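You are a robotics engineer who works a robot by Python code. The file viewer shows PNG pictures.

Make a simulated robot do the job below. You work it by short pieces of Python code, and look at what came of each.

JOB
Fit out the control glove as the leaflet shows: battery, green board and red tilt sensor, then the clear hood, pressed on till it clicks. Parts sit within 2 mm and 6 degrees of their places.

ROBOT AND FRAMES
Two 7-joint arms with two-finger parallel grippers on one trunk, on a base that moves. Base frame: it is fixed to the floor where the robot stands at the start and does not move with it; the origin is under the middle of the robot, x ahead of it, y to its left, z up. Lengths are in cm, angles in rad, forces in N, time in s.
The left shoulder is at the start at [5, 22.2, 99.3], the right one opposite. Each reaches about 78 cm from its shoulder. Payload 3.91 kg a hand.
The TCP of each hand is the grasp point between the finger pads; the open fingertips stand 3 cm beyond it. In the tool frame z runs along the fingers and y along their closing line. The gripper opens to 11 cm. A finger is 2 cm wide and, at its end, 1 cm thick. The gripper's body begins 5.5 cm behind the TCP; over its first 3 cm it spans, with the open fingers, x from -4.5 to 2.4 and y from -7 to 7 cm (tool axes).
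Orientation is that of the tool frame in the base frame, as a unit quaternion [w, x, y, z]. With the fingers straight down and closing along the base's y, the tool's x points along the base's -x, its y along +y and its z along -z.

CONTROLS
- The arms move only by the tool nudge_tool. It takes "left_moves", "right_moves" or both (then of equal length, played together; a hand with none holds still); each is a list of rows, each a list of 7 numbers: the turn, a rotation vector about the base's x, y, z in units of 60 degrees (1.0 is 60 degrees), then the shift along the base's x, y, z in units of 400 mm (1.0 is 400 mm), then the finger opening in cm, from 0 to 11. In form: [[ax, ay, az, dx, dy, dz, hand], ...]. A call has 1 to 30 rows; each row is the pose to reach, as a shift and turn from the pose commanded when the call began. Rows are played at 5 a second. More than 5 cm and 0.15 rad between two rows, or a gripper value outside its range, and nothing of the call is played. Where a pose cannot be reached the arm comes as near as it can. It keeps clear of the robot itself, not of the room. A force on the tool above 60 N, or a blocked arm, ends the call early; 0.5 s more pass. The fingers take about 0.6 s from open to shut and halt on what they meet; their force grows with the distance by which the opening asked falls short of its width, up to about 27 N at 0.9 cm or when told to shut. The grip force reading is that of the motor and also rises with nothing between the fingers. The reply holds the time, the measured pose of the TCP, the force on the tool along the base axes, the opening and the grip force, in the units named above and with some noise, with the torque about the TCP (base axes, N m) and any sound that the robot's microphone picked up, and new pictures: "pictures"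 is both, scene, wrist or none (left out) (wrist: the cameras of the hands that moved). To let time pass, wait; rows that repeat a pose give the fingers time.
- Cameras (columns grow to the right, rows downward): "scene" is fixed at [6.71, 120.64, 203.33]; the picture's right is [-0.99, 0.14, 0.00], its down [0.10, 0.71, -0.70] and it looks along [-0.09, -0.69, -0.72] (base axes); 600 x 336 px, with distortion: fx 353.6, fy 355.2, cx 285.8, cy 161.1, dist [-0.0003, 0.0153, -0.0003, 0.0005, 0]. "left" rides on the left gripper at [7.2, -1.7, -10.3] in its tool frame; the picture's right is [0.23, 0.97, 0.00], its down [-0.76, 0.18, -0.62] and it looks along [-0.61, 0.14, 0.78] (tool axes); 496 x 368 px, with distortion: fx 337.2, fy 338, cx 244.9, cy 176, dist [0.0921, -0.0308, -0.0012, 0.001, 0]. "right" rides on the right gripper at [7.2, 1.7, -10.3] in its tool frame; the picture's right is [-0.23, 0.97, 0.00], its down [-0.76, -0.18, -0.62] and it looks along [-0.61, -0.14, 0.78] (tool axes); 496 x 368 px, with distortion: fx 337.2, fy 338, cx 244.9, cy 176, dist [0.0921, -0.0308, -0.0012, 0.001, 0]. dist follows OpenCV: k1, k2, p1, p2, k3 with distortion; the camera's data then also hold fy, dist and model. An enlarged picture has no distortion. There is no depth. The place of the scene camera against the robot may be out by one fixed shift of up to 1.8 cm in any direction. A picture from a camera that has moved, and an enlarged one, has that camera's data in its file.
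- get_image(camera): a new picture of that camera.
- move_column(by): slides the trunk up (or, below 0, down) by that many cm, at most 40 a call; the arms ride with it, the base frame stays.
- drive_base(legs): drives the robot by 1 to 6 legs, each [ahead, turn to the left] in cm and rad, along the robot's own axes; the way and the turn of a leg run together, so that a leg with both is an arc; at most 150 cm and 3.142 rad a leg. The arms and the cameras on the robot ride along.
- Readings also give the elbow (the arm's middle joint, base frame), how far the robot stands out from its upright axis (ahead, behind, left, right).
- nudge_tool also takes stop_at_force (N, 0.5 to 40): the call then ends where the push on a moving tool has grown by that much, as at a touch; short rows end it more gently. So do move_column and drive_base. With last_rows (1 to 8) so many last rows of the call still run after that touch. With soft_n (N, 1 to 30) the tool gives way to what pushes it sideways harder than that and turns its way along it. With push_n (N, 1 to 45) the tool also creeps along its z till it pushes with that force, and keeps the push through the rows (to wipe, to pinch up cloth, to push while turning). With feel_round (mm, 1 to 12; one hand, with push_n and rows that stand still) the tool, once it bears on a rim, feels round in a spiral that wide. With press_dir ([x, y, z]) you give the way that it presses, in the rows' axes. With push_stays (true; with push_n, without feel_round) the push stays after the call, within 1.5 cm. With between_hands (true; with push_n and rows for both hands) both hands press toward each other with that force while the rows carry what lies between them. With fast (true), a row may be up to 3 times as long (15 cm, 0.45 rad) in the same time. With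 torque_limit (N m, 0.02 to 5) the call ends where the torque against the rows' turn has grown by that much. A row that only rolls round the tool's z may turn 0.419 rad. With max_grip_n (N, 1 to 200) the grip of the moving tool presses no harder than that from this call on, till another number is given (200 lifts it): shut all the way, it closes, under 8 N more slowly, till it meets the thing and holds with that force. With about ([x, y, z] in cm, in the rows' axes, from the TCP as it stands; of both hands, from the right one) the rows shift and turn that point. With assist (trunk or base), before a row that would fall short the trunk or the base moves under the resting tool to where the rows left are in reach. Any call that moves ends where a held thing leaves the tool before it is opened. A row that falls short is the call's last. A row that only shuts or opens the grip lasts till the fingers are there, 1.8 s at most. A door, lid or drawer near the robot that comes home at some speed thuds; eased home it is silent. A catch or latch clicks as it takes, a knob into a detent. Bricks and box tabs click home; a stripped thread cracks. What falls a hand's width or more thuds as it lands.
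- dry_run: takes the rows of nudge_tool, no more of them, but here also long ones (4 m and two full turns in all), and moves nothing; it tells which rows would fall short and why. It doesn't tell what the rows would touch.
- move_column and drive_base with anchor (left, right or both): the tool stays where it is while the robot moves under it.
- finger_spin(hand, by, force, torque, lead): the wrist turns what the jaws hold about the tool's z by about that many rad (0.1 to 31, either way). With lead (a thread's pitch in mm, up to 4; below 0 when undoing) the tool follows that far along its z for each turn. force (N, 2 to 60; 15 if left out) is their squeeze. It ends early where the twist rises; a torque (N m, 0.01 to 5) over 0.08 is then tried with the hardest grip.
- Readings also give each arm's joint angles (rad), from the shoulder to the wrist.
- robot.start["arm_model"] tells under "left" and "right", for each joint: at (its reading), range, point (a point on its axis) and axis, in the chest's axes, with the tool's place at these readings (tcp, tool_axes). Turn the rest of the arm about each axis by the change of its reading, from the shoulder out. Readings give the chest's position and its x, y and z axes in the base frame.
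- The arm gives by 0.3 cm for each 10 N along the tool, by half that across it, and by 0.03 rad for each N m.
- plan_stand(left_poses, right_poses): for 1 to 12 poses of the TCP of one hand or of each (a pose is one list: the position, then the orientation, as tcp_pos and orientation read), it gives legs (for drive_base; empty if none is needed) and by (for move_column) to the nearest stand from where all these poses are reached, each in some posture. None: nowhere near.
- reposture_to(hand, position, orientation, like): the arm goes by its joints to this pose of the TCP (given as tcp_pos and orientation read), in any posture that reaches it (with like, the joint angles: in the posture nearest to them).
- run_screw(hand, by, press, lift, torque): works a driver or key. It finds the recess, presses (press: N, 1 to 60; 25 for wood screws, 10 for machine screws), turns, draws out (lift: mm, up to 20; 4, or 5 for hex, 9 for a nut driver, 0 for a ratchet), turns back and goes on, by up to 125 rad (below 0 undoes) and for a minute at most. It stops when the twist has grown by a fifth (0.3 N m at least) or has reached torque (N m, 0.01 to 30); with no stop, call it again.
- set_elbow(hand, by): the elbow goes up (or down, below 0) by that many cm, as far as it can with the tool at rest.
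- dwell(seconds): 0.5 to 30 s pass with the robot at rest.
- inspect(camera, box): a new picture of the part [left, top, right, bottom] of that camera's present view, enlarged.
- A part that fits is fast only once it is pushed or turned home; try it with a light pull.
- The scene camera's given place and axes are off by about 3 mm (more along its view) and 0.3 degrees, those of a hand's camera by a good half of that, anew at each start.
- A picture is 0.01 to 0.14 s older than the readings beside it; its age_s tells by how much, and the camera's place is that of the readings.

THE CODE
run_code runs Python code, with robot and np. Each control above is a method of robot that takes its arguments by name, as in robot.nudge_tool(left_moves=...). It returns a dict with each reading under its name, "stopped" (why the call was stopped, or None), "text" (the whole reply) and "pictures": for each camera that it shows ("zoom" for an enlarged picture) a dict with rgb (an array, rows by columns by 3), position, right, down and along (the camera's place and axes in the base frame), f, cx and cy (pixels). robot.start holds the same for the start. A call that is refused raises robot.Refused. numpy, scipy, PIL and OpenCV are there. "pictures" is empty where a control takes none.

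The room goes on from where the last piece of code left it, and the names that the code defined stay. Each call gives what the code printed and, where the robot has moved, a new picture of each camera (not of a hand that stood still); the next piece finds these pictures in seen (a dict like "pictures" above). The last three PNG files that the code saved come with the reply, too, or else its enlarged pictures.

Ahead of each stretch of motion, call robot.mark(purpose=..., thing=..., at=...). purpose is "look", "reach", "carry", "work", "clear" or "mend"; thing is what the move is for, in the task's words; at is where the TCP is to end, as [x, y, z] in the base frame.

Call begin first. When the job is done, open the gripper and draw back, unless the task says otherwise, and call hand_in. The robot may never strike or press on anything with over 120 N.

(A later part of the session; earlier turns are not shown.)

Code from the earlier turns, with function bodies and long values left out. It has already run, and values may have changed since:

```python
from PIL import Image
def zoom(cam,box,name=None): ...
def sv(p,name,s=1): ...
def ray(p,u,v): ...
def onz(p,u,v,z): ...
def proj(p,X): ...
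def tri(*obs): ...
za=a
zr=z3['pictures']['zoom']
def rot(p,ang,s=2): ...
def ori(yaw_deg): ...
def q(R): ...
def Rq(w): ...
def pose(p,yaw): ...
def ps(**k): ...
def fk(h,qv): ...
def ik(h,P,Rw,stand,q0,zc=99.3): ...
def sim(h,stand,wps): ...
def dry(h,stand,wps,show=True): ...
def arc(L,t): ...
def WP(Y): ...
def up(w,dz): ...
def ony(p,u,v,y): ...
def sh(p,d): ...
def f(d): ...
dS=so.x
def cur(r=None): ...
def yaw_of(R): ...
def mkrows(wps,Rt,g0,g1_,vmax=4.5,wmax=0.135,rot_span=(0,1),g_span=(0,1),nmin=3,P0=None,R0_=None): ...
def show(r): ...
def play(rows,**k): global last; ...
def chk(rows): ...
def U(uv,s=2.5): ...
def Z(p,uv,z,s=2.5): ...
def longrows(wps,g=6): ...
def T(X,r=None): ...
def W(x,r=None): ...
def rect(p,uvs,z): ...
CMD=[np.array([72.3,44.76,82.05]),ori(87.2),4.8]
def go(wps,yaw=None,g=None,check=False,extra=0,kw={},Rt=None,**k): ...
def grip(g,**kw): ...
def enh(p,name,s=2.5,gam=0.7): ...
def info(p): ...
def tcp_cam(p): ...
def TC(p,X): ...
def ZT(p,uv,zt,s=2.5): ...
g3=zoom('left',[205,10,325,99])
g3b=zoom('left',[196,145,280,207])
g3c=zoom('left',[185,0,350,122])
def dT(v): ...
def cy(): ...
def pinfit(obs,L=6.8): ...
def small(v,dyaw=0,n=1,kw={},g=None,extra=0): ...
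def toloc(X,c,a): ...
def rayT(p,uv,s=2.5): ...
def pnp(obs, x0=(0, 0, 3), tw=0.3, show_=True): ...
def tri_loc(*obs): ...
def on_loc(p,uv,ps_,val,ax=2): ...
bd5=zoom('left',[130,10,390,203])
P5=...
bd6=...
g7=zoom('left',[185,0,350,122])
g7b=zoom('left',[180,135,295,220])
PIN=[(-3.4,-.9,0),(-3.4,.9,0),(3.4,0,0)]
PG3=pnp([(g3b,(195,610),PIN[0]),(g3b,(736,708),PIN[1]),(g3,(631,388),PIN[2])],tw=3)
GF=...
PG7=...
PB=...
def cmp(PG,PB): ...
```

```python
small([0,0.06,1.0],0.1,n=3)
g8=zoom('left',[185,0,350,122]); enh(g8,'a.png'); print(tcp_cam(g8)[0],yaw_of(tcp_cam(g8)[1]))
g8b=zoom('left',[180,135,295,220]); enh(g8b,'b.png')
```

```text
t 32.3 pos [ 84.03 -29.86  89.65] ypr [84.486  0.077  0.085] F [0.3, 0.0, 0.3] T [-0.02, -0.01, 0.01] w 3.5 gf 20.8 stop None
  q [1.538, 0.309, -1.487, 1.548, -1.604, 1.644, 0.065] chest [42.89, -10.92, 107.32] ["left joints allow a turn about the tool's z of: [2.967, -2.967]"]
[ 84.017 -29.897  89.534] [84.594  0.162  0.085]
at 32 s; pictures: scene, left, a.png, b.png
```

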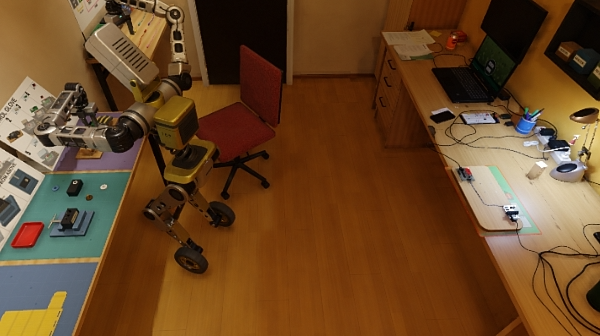

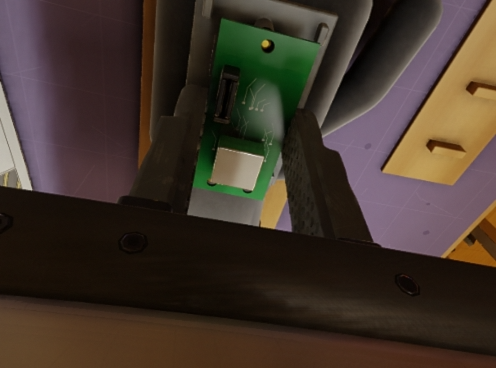

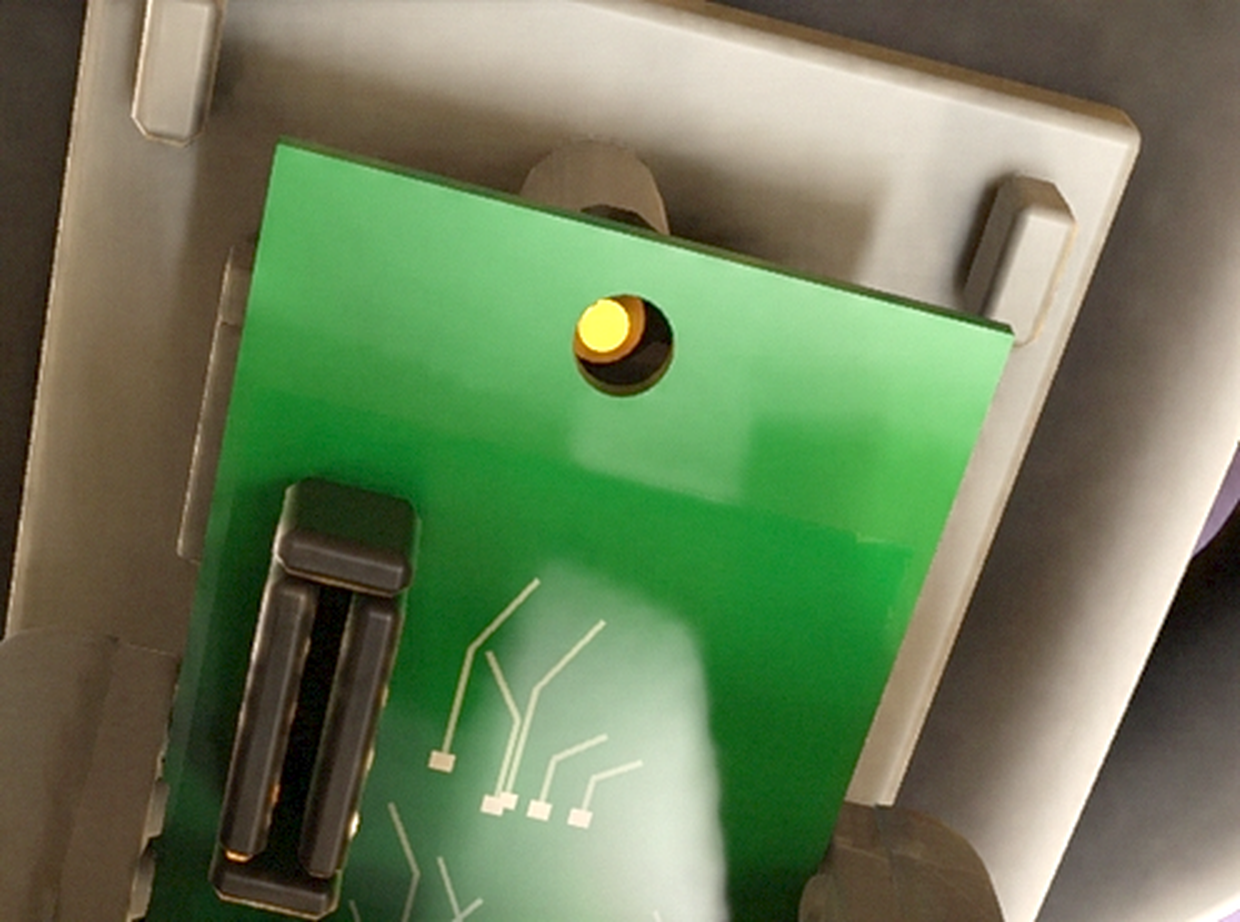

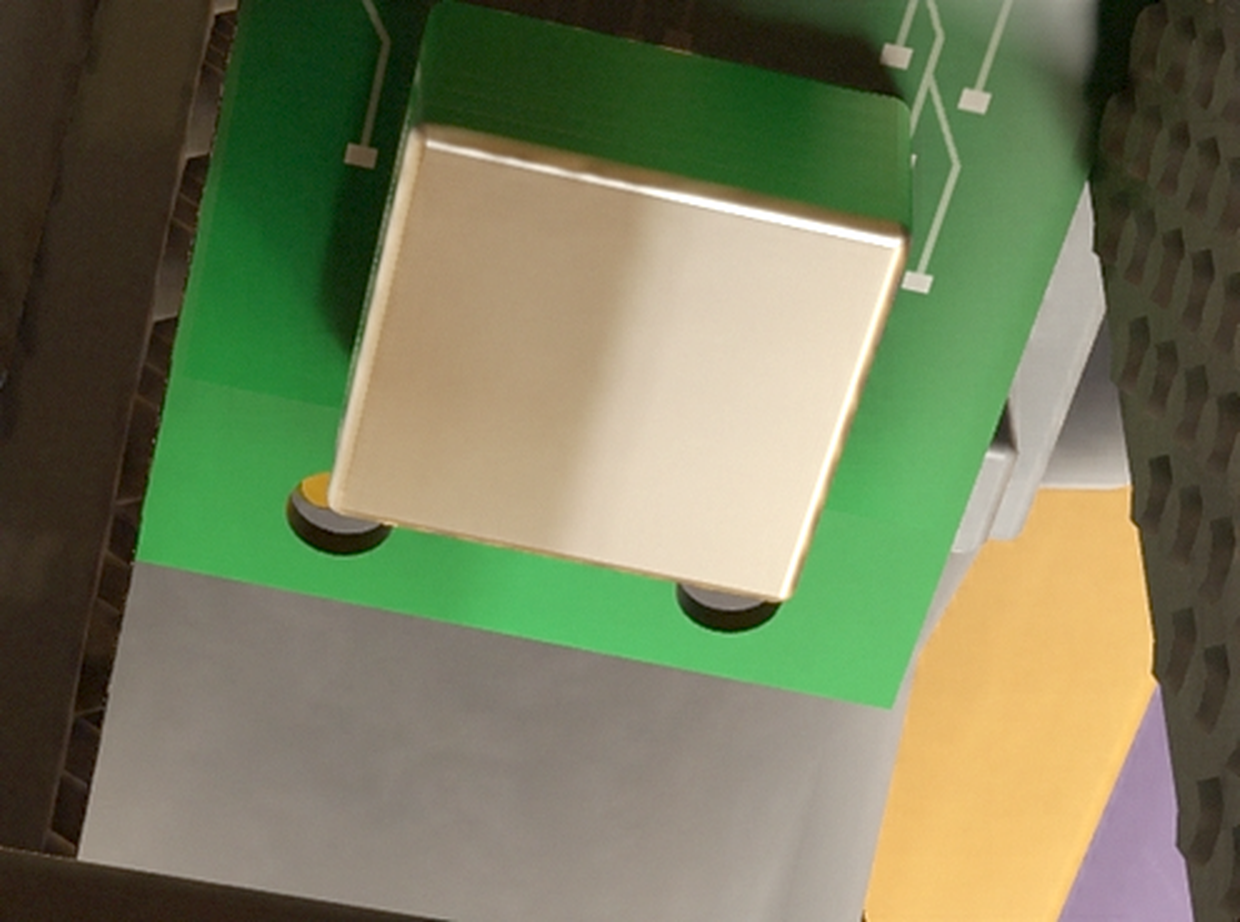

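```python
PG8=pnp([(g8,(1141,139),GF['nr']),(g8b,(1019,541),GF['fr']),(g8,(185,146),GF['ll']),(g8,(1023,346),GF['rl']),(g8,(604,326),PIN[2]),(g8,(596,140),GF['sb'])],tw=3)
d=cmp(PG8,PB)
```

```text
pos [ 0.05  -0.065  2.516] rot deg [-0.    -0.001  0.079] res [0.018 0.004 0.006 0.025 0.007 0.004]
pin - hole
 [[-0.008 -0.06   0.039]
 [-0.002 -0.059  0.1  ]
 [-0.005 -0.083  0.093]]
at 32 s; pictures: none, as the robot has not moved
```

```python
rows=[[0,0,0]+[float(x) for x in dT([0,-0.06,z])/40]+[0] for z in (0.02,0.15,0.3,0.45,0.6,0.75,0.9)]
play(rows,stop_at_force=4)
g9=zoom('left',[185,0,350,122]); enh(g9,'a.png'); print(tcp_cam(g9)[0],yaw_of(tcp_cam(g9)[1]))
g9b=zoom('left',[180,135,295,220]); enh(g9b,'b.png')
```

```text
t 34.4 pos [ 84.13 -29.72  88.81] ypr [84.486  0.077  0.085] F [-0.2, -0.4, 0.7] T [-0.01, 0.02, -0.01] w 3.5 gf 20.7 stop stopped in row 7 (left hand): the force on the tool changed by as much as was asked; the commanded pose now lies on the row's line, as far along as the tool got
  q [1.527, 0.309, -1.494, 1.546, -1.613, 1.634, 0.061] chest [42.89, -10.92, 107.32] ["left joints allow a turn about the tool's z of: [2.967, -2.967]", "stopped in row 7 (left hand): the force on the tool changed by as much as was asked; the commanded pose now lies on the row's line, as far along as the tool got"]
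[ 84.088 -29.91   88.879] [84.498  0.112  0.055]
at 34 s; pictures: scene, left, a.png, b.png
```

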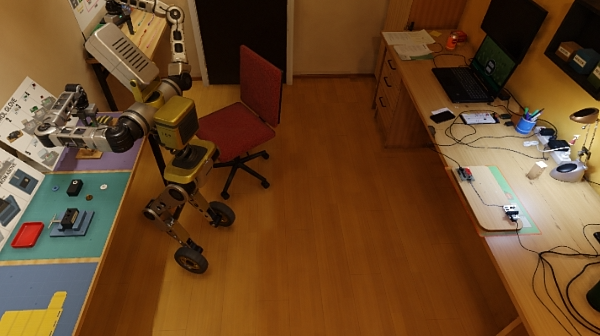

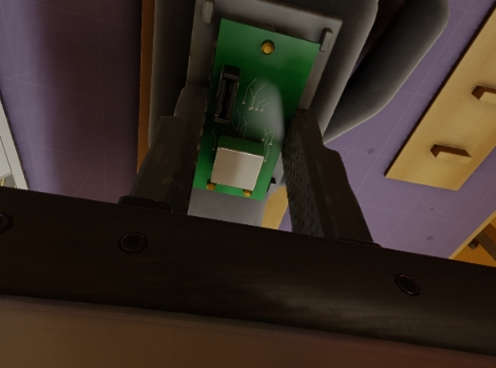

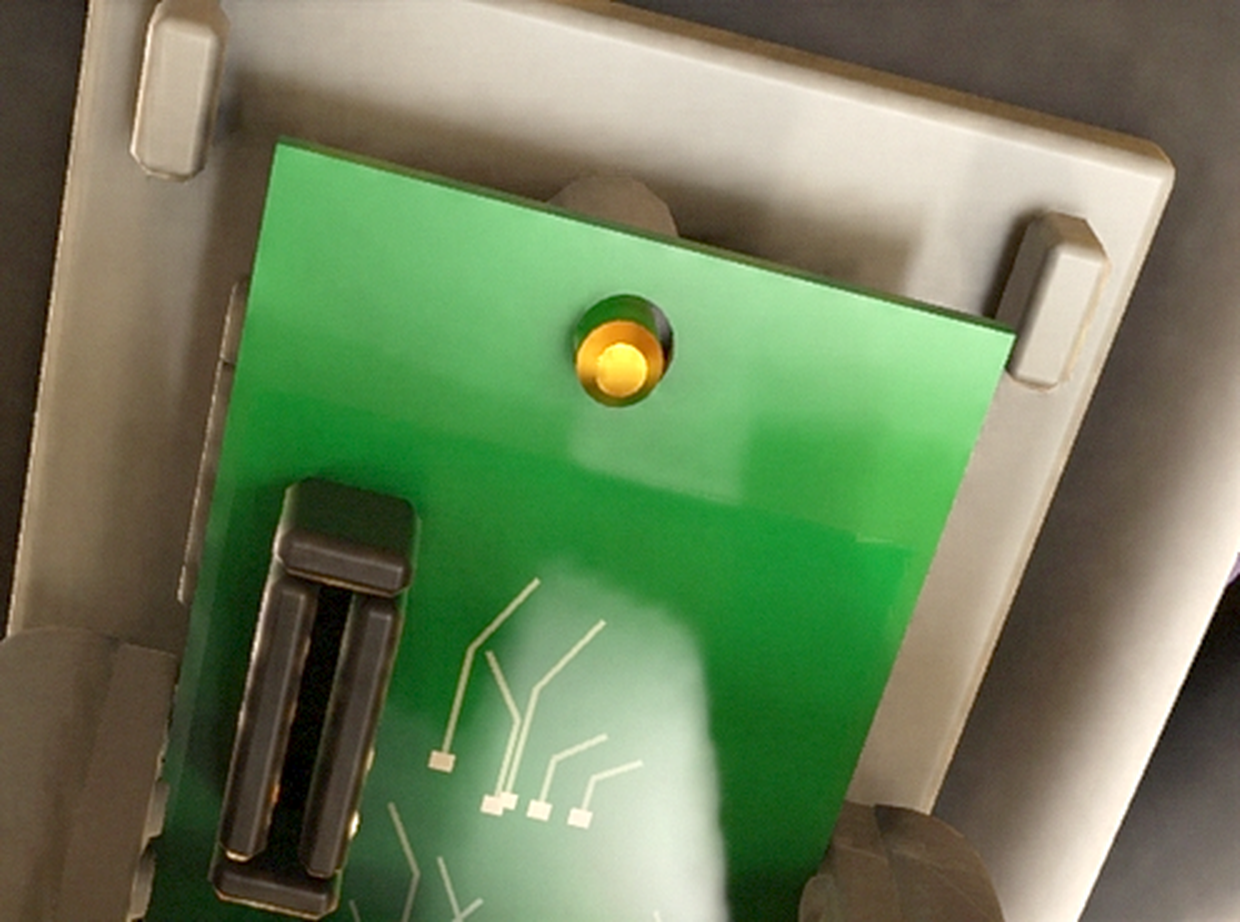

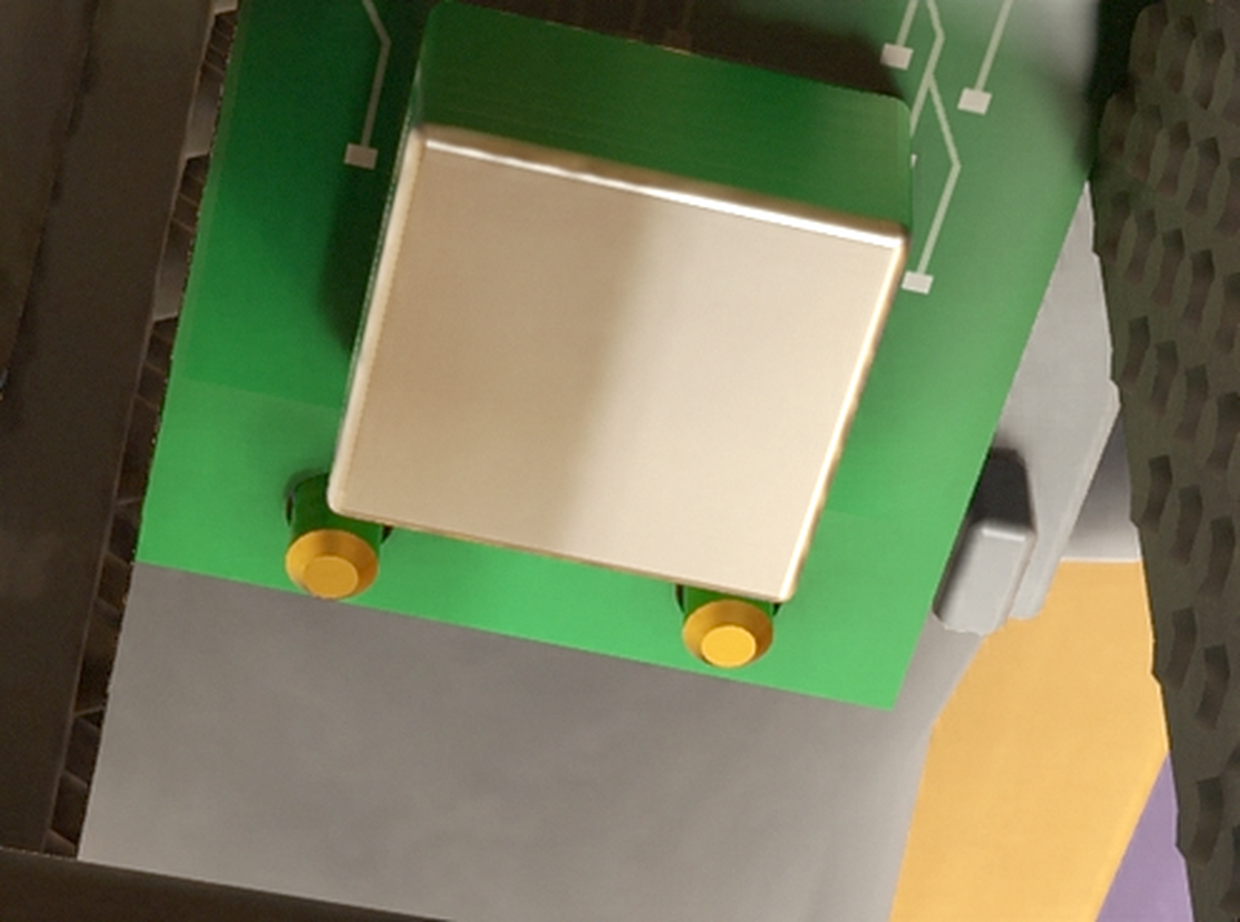

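```python
PG9=pnp([(g9b,(331,575),PIN[0]),(g9b,(729,646),PIN[1]),(g9,(622,370),PIN[2])],tw=3)
d=cmp(PG9,PB)
CMD[0]=np.array([84.09,-29.9,88.85]);CMD[1]=ori(84.5)
if d[:,2].mean()<-0.5:
    robot.mark(purpose='clear',thing='green board',at=[84.09,-29.9,92])
    grip(4.8)
    g10=zoom('left',[185,0,350,122]); enh(g10,'a.png')
    g10b=zoom('left',[180,135,295,220]); enh(g10b,'b.png')
zs=za; Image.fromarray(za['rgb'][130:195,270:350]).resize((1200,975),Image.BICUBIC).point(lambda v:min(255,int(255*(v/200)**0.55))).save('c.png')
```

```text
pos [ 0.055 -0.016  1.892] rot deg [-0.    -0.     0.093] res [0.003 0.003 0.   ]
pin - hole
 [[-0.002 -0.011 -0.585]
 [ 0.004 -0.01  -0.524]
 [ 0.001 -0.032 -0.53 ]]
t 34.9 pos [ 84.13 -29.71  88.8 ] ypr [84.486  0.077  0.085] F [-0.8, 0.5, -0.6] T [-0.03, -0.01, 0.02] w 4.82 gf 0.0 stop None
  q [1.527, 0.309, -1.494, 1.546, -1.613, 1.634, 0.061] chest [42.89, -10.92, 107.32] ["left joints allow a turn about the tool's z of: [2.967, -2.967]"]
at 35 s; pictures: scene, left, a.png, b.png, c.png
```

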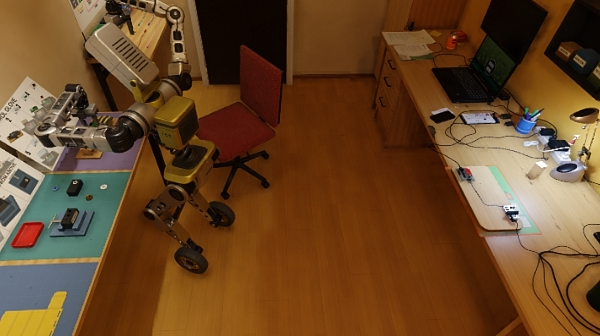

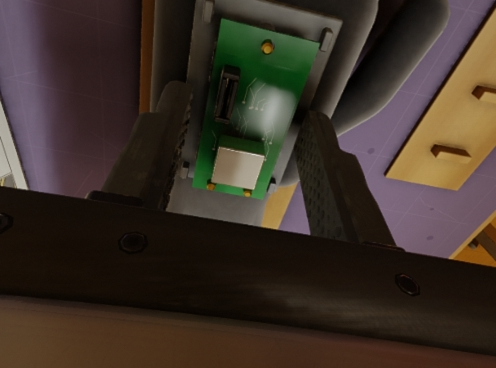

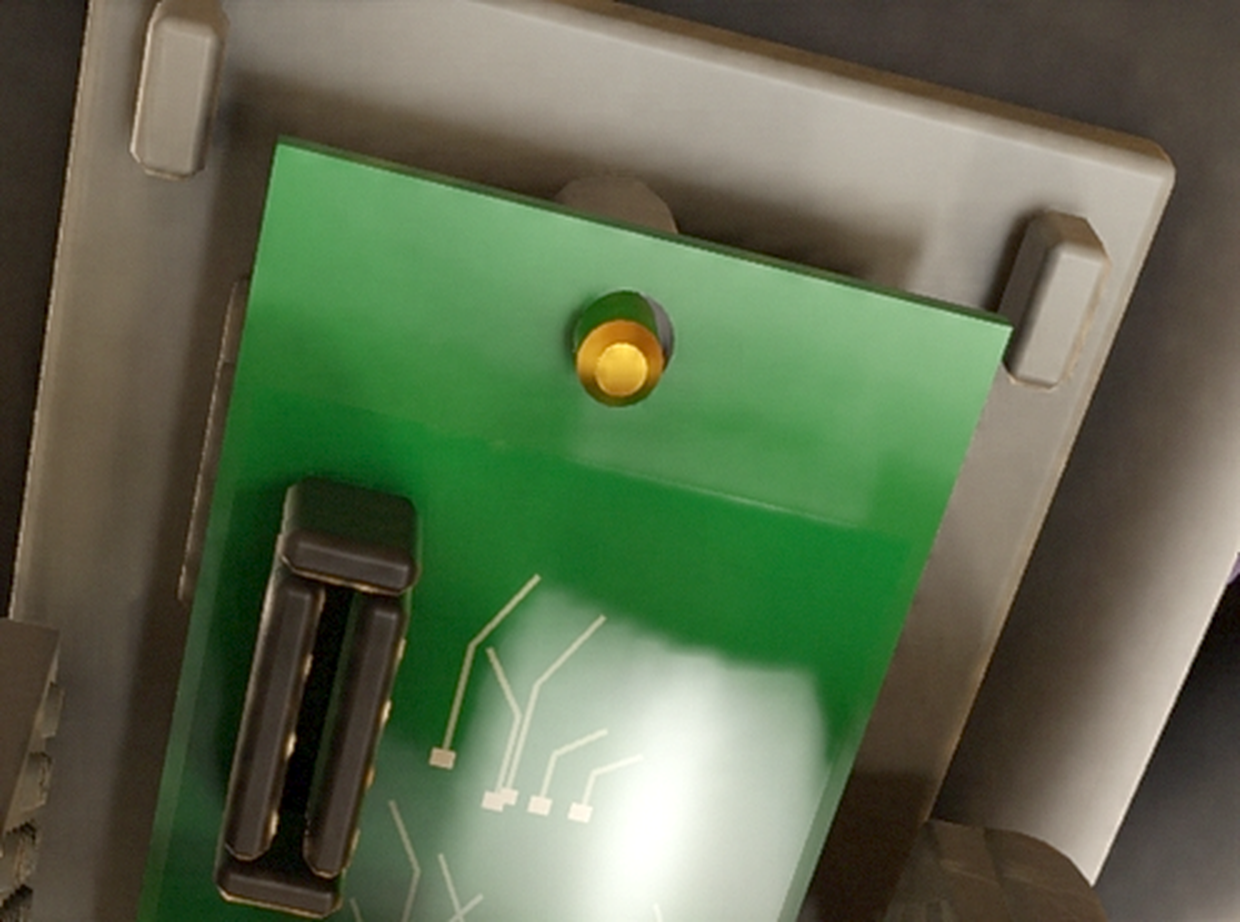

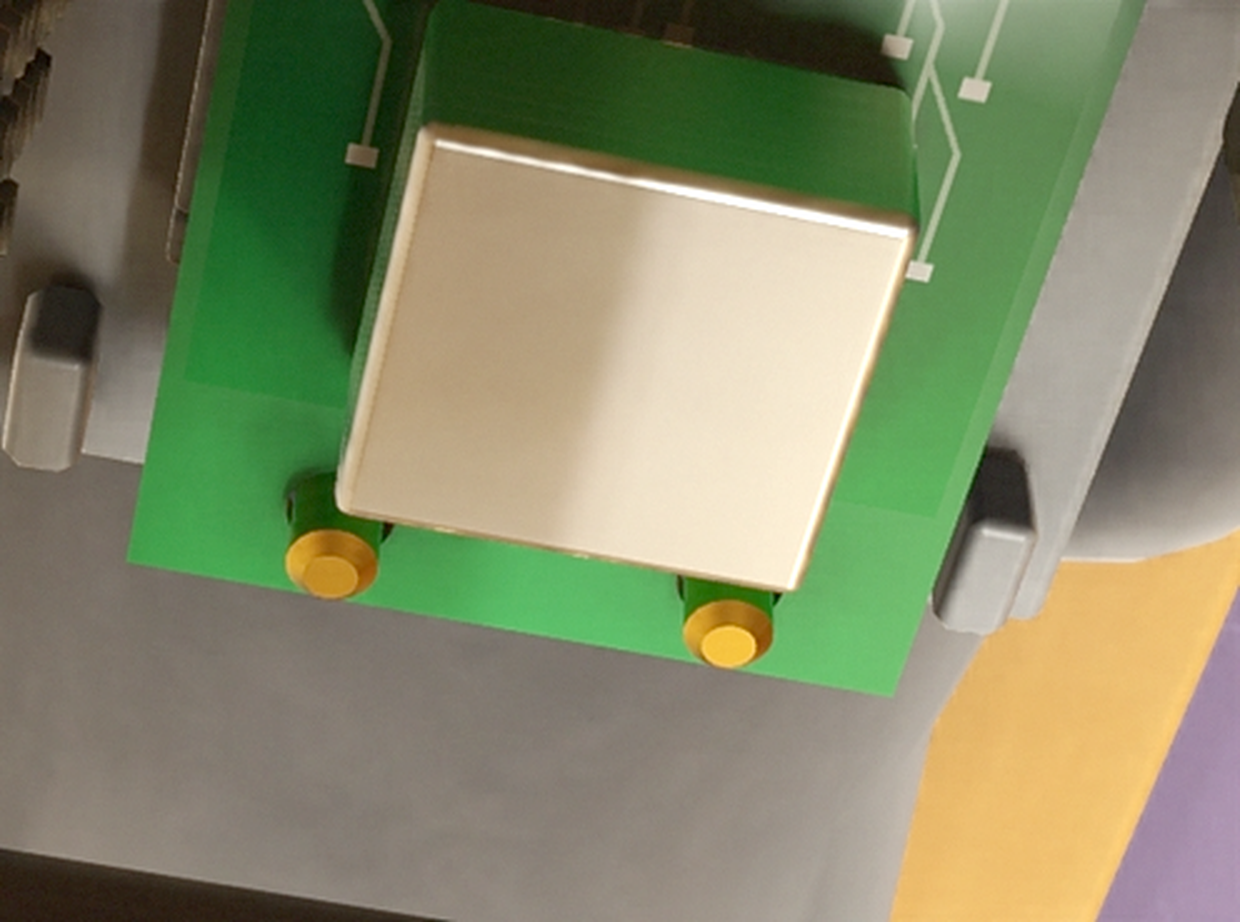

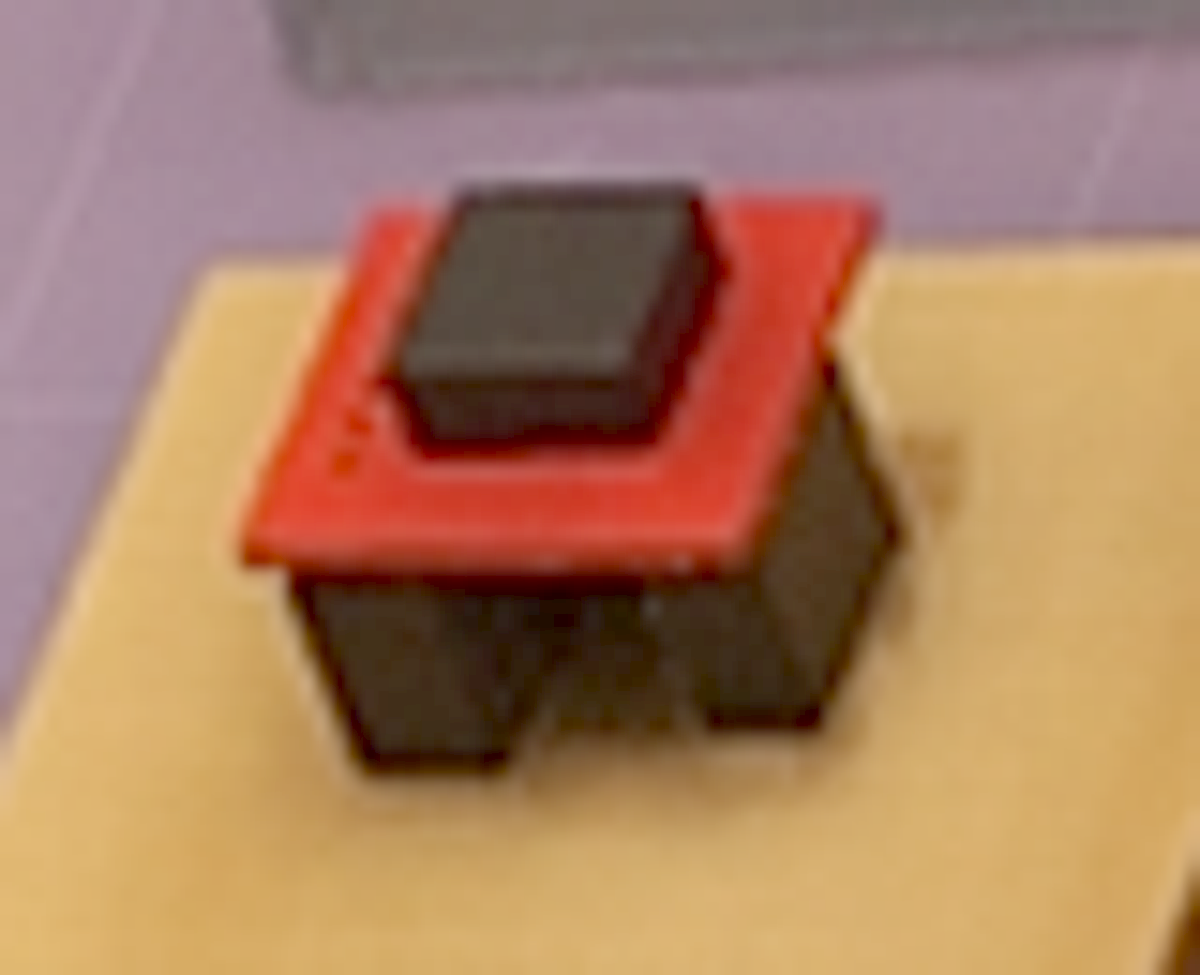

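```python
PB10=pnp([(g10,(279,142),(3.9,-1.8,0)),(g10,(1013,328),(3.9,1.8,0)),(g10b,(893,696),(-3.9,1.8,0)),(g10b,(127,562),(-3.9,-1.8,0))],tw=0.01);cmp(PG9,PB10)
print(tri((sh(za,dS),615/2,296/2),(zr,237,192)))
robot.mark(purpose='reach',thing='red tilt sensor',at=[67.8,-36,82.7])
go([[84.09,-29.9,91],[81.5,-31.2,92.8],[73,-34.8,91],[67.85,-36.4,86]],83,4.2,check=True,vmax=3,g_span=(0.2,0.8))
s1=zoom('left',[205,25,305,99]); enh(s1,'a.png',gam=0.55); print(tcp_cam(s1)[0],yaw_of(tcp_cam(s1)[1]))
```

```text
pos [0.062 0.008 2.304] rot deg [0.045 0.081 0.29 ] res [0.005 0.005 0.002 0.003]
pin - hole
 [[-0.011 -0.012 -0.576]
 [-0.004 -0.012 -0.577]
 [-0.007 -0.036 -0.567]]
(array([ 67.681, -35.963,  80.797]), [0.086, 0.086])
11 every row is in reach
t 37.6 pos [ 67.75 -36.26  86.07] ypr [83.514 -0.162 -0.009] F [0.0, 0.0, -0.2] T [-0.01, -0.04, 0.0] w 4.2 gf 0.1 stop None
  q [1.487, -0.063, -1.566, 1.593, -1.655, 1.583, 0.468] chest [42.89, -10.92, 107.32] ["left joints allow a turn about the tool's z of: [3.316, -2.618]"]
[ 67.773 -36.494  86.093] [83.569 -0.031 -0.052]
at 38 s; pictures: scene, left, a.png
```

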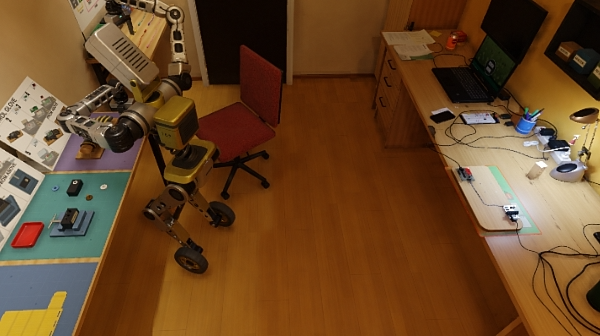

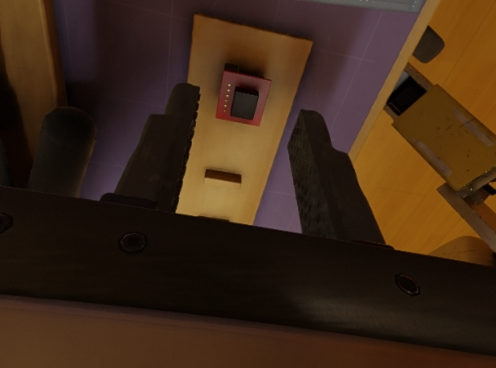

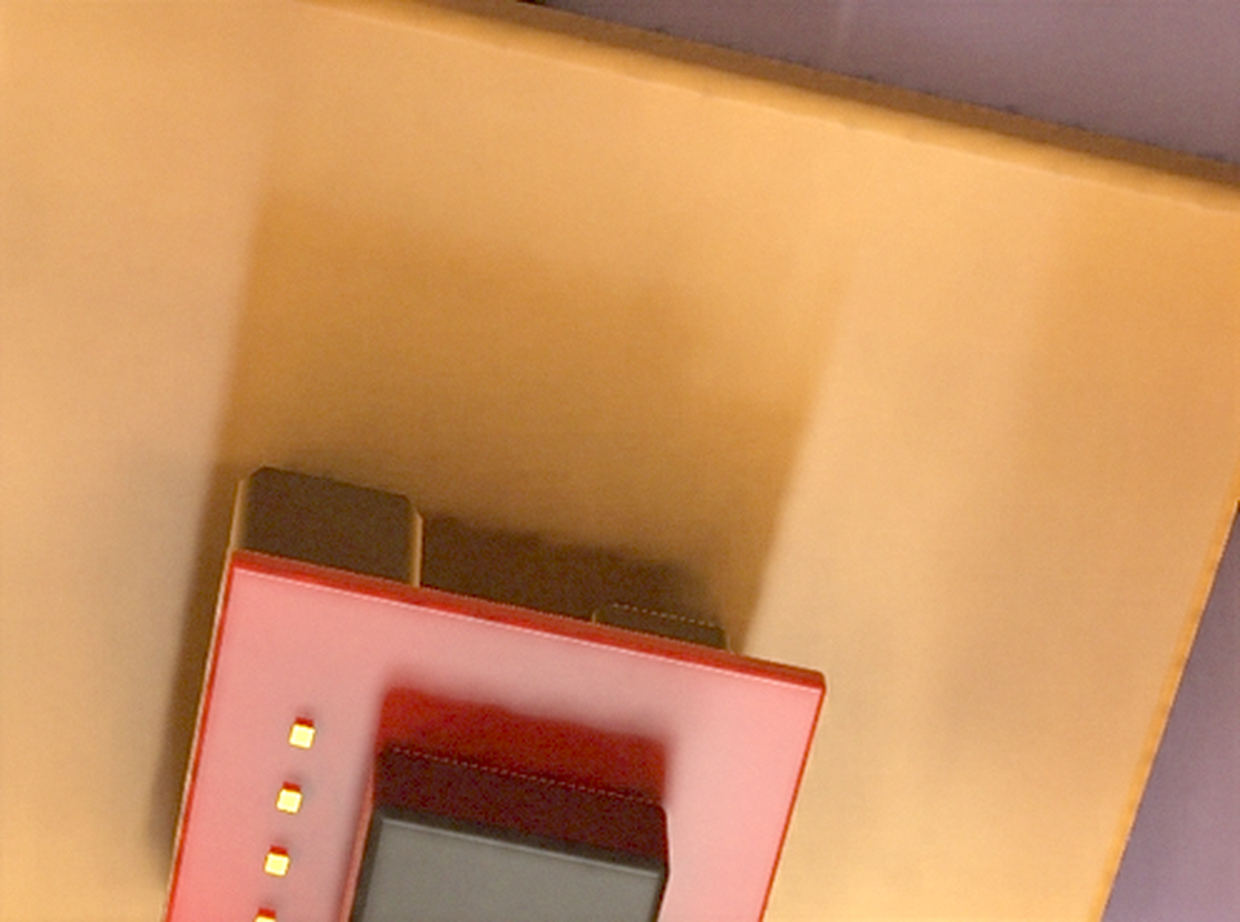

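```python
s1=zoom('left',[192,56,296,133]); enh(s1,'a.png',gam=0.6)
s1w=zoom('left',[160,0,440,230]); enh(s1w,'b.png',gam=0.6)
```

```text
at 38 s; pictures: a.png, b.png
```

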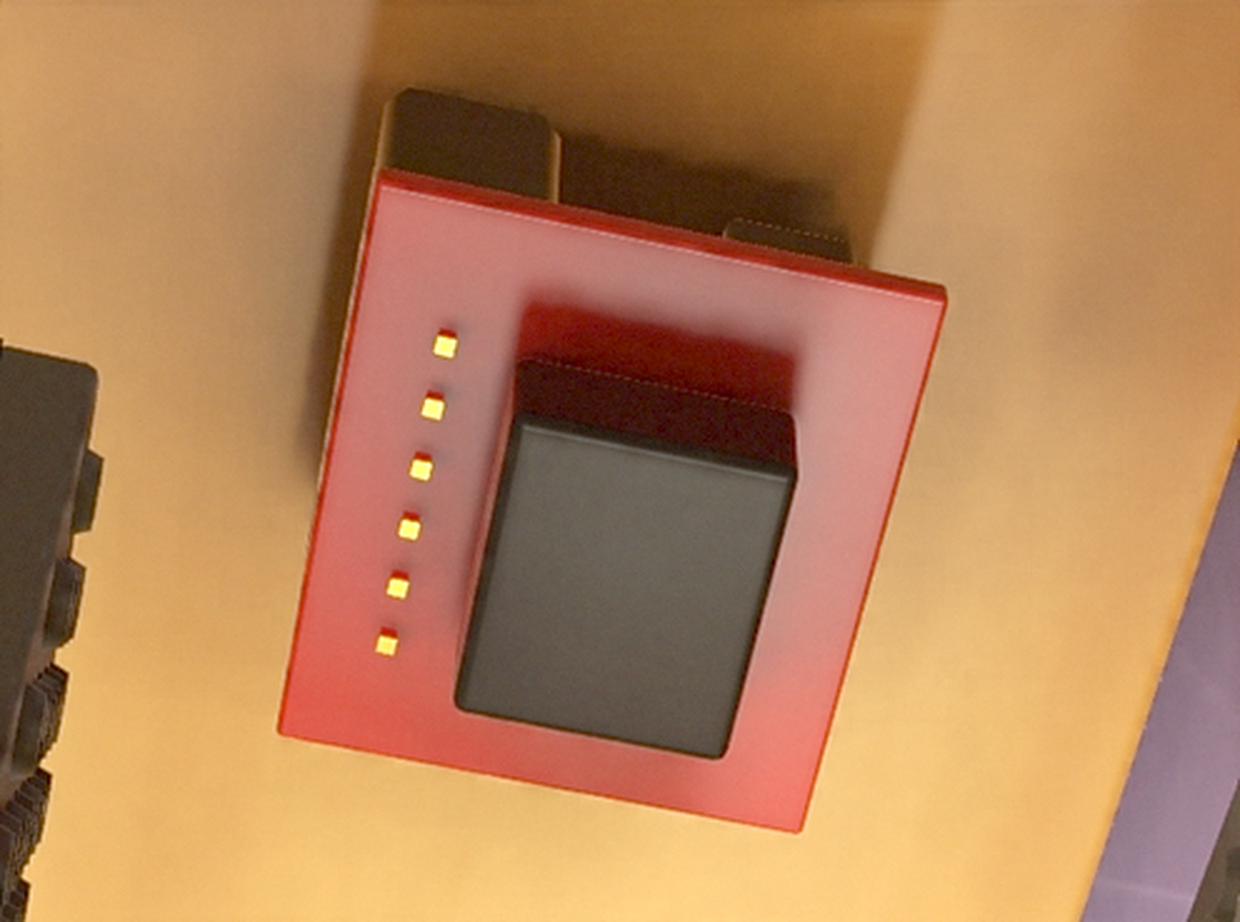

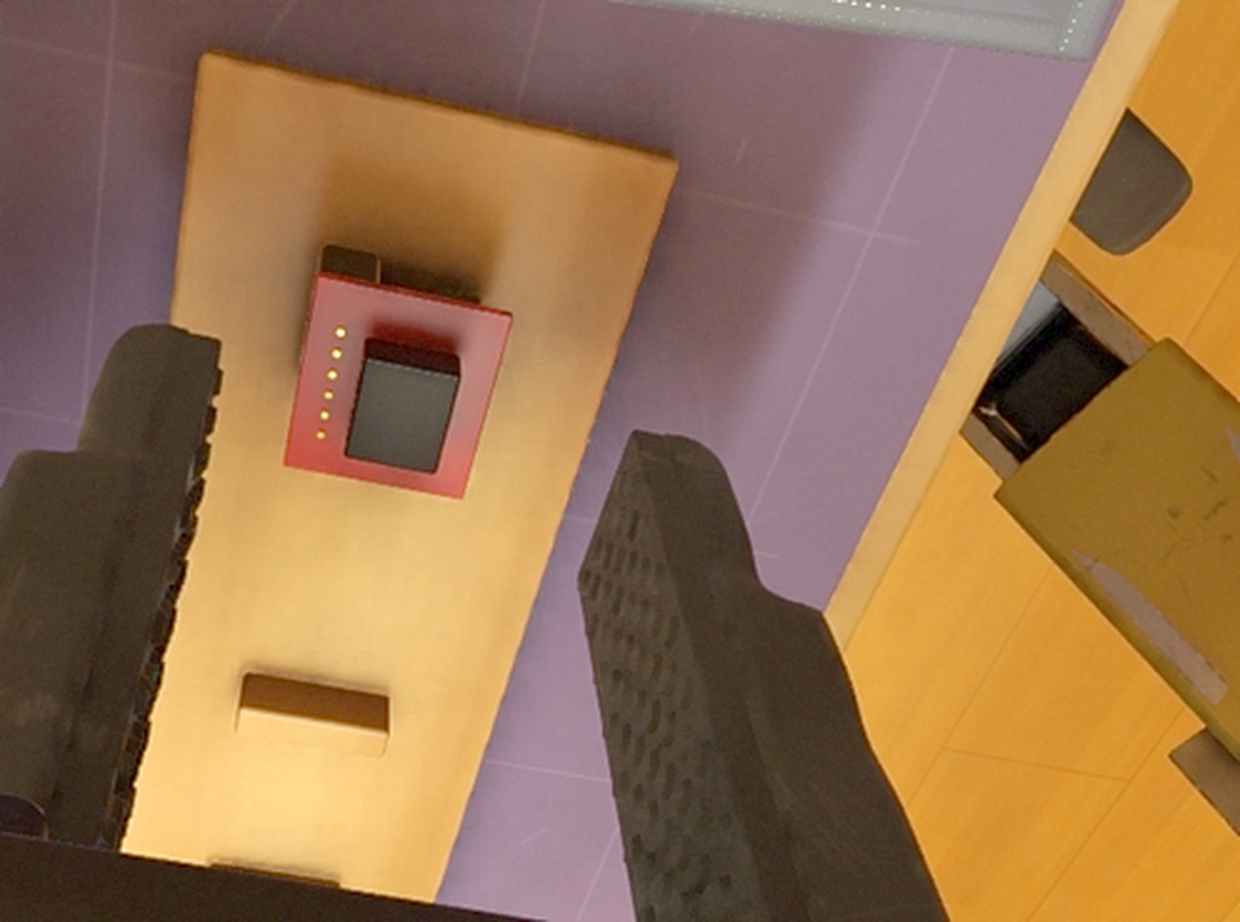

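```python
sc=[(378,181),(948,299),(802,835),(277,735)]
for zt in (5.5,5.75,6,6.25):
    P=np.array([ZT(s1,uv,zt) for uv in sc]);e=(P[0]+P[1]-P[2]-P[3])/2;e2=(P[1]+P[2]-P[0]-P[3])/2;c=P.mean(0);a=np.degrees(np.arctan2(e[1],e[0]))
    d=toloc([ZT(s1,uv,zt-0.1) for uv in [(445.5,347),(386.5,645)]],c,a)
    print(zt,c,'L %.3f W %.3f a %.2f %.2f'%(np.linalg.norm(e),np.linalg.norm(e2),a,-np.degrees(np.arctan2(e2[0],e2[1]))),'dots',d[0],d[1],d[0,0]-d[1,0])
    print('   holder base',toloc([ZT(s1,uv,7.7) for uv in [(386,100),(480,100),(560,135),(728,220),(850,242)]],c,a).tolist().__repr__()[:0],toloc([ZT(s1,uv,7.7) for uv in [(386,100),(480,100),(560,135),(728,220),(850,242)]],c,a)[:,:2].ravel())
    print('   cube base',toloc([ZT(s1,uv,zt) for uv in [(520,358),(795,412)]],c,a)[:,:2].ravel(),'top',toloc([ZT(s1,uv,zt-.6) for uv in [(516,412),(799,470),(726,760),(453,710)]],c,a)[:,:2].ravel())
print('grid',np.linalg.norm(ZT(s1w,(108,63),8)-ZT(s1w,(876,233),8)))
print(tri((s1,*U(sc[1])),(zr,214.5,173.5)),tri((s1,*U(sc[2])),(zr,256.5,170)),tri((s1,*U(sc[3])),(sh(za,dS),286.3,166.3)))
```

```text
5.5 [-0.329 -0.086  5.5  ] L 2.566 W 2.373 a -0.98 -0.90 dots [ 0.692 -0.795 -0.1  ] [-0.693 -0.798 -0.1  ] 1.38499162091805
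   holder base  [ 0.788 -1.17   0.877 -0.755  0.794 -0.37   0.565  0.466  0.581  1.041]
   cube base [ 0.665 -0.481  0.672  0.686] top [ 0.699 -0.491  0.693  0.678 -0.663  0.686 -0.671 -0.493]
5.75 [-0.448 -0.06   5.75 ] L 2.606 W 2.411 a -0.98 -0.90 dots [ 0.702 -0.808 -0.1  ] [-0.705 -0.811 -0.1  ] 1.407045627620565
   holder base  [ 0.907 -1.194  0.996 -0.778  0.914 -0.393  0.685  0.443  0.7    1.018]
   cube base [ 0.676 -0.489  0.683  0.697] top [ 0.706 -0.498  0.7    0.69  -0.678  0.698 -0.687 -0.501]
6 [-0.567 -0.035  6.   ] L 2.647 W 2.448 a -0.98 -0.90 dots [ 0.712 -0.82  -0.1  ] [-0.717 -0.823 -0.1  ] 1.429099634323082
   holder base  [ 1.027 -1.217  1.116 -0.802  1.033 -0.416  0.804  0.419  0.82   0.994]
   cube base [ 0.686 -0.496  0.693  0.708] top [ 0.713 -0.505  0.707  0.702 -0.694  0.71  -0.703 -0.508]
6.25 [-0.686 -0.009  6.25 ] L 2.687 W 2.486 a -0.98 -0.90 dots [ 0.723 -0.833 -0.1  ] [-0.729 -0.836 -0.1  ] 1.4511536410255996
   holder base  [ 1.146 -1.241  1.235 -0.825  1.153 -0.44   0.924  0.396  0.94   0.971]
   cube base [ 0.697 -0.504  0.704  0.719] top [ 0.719 -0.512  0.713  0.714 -0.709  0.723 -0.719 -0.515]
grid 10.171160043224077
(array([ 66.566, -37.127,  80.162]), [0.047, 0.047]) (array([ 66.808, -34.588,  80.267]), [0.017, 0.017]) (array([ 69.165, -34.79 ,  80.142]), [0.057, 0.057])
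at 38 s; pictures: none, as the robot has not moved
```

```python
SM=[(1.3,-1.2,0),(1.3,1.2,0),(-1.3,1.2,0),(-1.3,-1.2,0)]
PS1=pnp([(s1,uv,X) for uv,X in zip(sc,SM)],tw=3)
c0=CMD[0].copy()
go([c0+dT([-0.4,-0.05,1.6]),c0+dT([-0.46,-0.065,3.25])],cy()+0.9,3.4,vmax=1.5)
s2=zoom('left',[180,62,310,158]); enh(s2,'a.png',gam=0.6); print(tcp_cam(s2)[0],yaw_of(tcp_cam(s2)[1]))
```

```text
pos [-0.424 -0.066  5.698] rot deg [-0.     0.    -0.954] res [0.002 0.002 0.004 0.004]
t 38.6 pos [ 67.97 -35.94  82.77] ypr [84.    -0.085  0.077] F [-0.3, 1.6, -0.4] T [0.0, -0.02, 0.0] w 3.46 gf 0.1 stop None
  q [1.436, -0.049, -1.621, 1.599, -1.707, 1.532, 0.475] chest [42.89, -10.92, 107.32] ["left joints allow a turn about the tool's z of: [3.491, -2.618]"]
[ 67.844 -35.927  82.88 ] [84.075 -0.122  0.091]
at 39 s; pictures: scene, left, a.png
```

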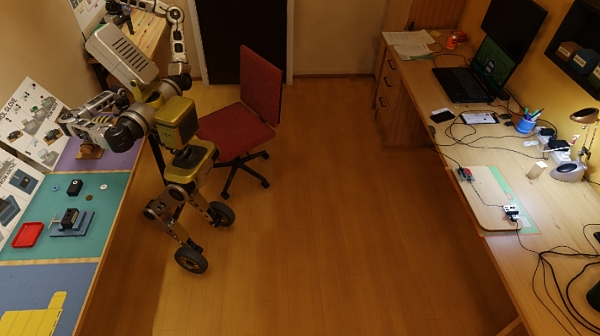

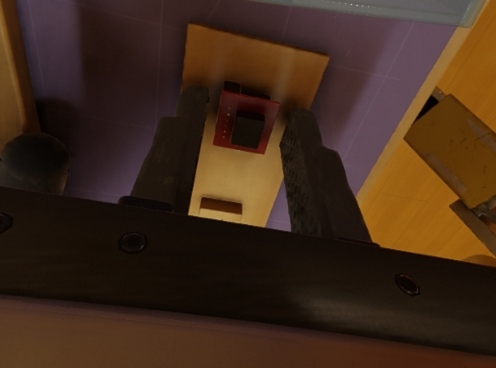

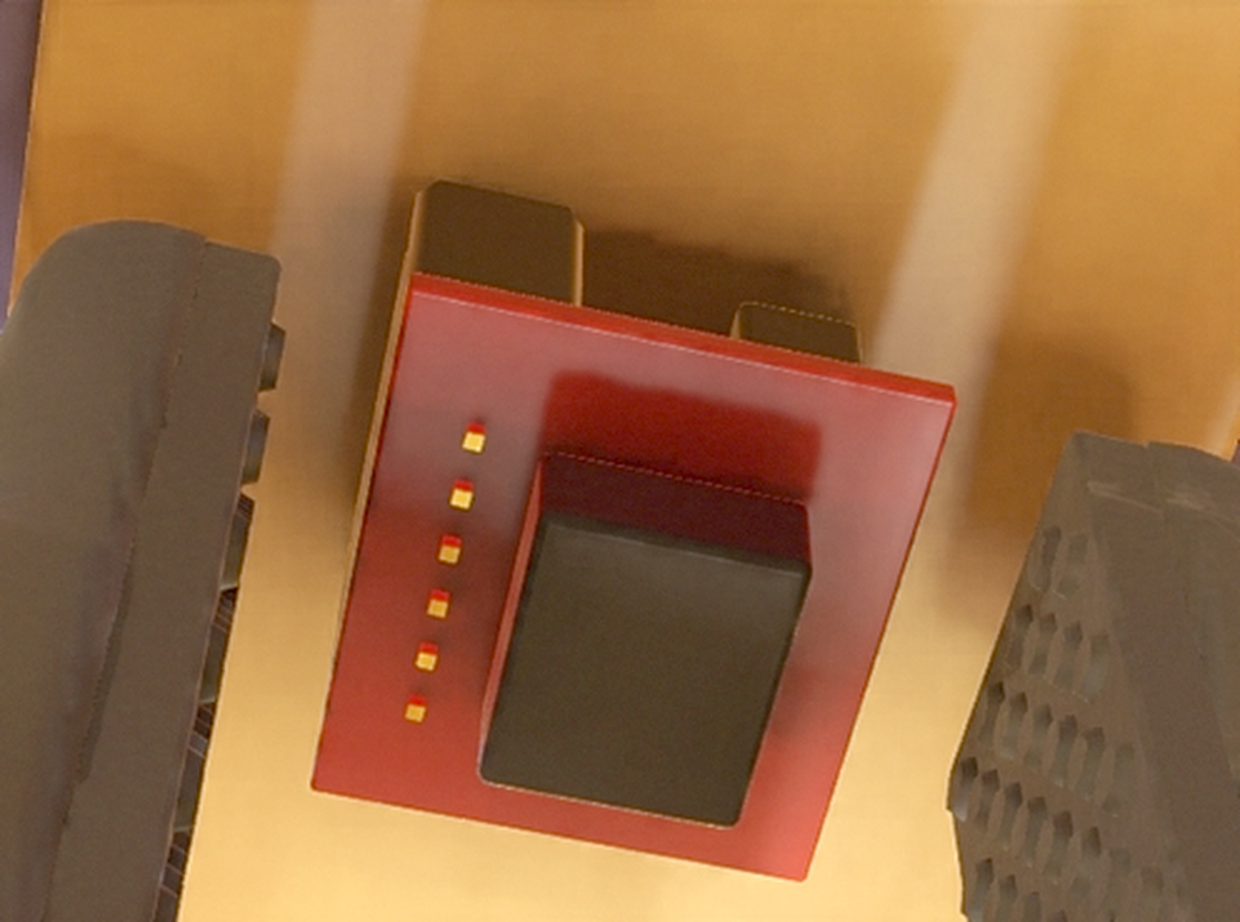

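```python
sc2=[(411,291),(958,403),(806,882),(311,790)]
PS2=pnp([(s2,uv,X) for uv,X in zip(sc2,SM)],tw=3)
for n,A,B in [('dot1',(445.5,347),(474,441)),('dot6',(386.5,645),(415,712)),('cube fr',(724,758),(738,826)),('cube fl',(455,708),(481,781)),('holder l',(386,100),(416,195)),('holder r',(560,135),(583,228))]: print(n,tri_loc((s1,A,PS1),(s2,B,PS2)))
print('cube top edge h',on_loc(s2,(680,533),PS2,0.7,0),on_loc(s2,(610,808),PS2,-0.7,0),'dot',on_loc(s2,(474,441),PS2,0.7,0))
t=PS2[0]
small([t[0]-0.25,t[1]+0.1,t[2]-3.1],-np.degrees(PS2[1].as_rotvec()[2]),n=2,g=2.2)
s3=zoom('left',[180,56,310,152]); enh(s3,'a.png',gam=0.6)
```

```text
pos [-0.014 -0.021  2.487] rot deg [ 0.     0.001 -0.419] res [0.01  0.006 0.008 0.011]
dot1 (array([ 0.621, -0.8  ,  0.079]), 0.002)
dot6 (array([-0.736, -0.808, -0.039]), 0.003)
cube fr (array([-0.674,  0.692, -0.583]), 0.004)
cube fl (array([-0.648, -0.496, -0.646]), 0.001)
holder l (array([ 1.063, -1.206,  1.515]), 0.008)
holder r (array([ 1.053, -0.417,  1.563]), 0.002)
cube top edge h [ 0.7    0.101 -0.531] [-0.7    0.106 -0.589] dot [ 0.7   -0.812 -0.077]
t 39.3 pos [ 67.97 -35.72  83.35] ypr [84.324  0.016 -0.324] F [0.9, -2.6, -0.9] T [-0.09, -0.05, -0.04] w 2.37 gf 4.9 stop None
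  q [1.443, -0.042, -1.611, 1.613, -1.7, 1.538, 0.489] chest [42.89, -10.95, 107.32] ["left joints allow a turn about the tool's z of: [3.491, -2.618]"]
at 39 s; pictures: scene, left, a.png
```

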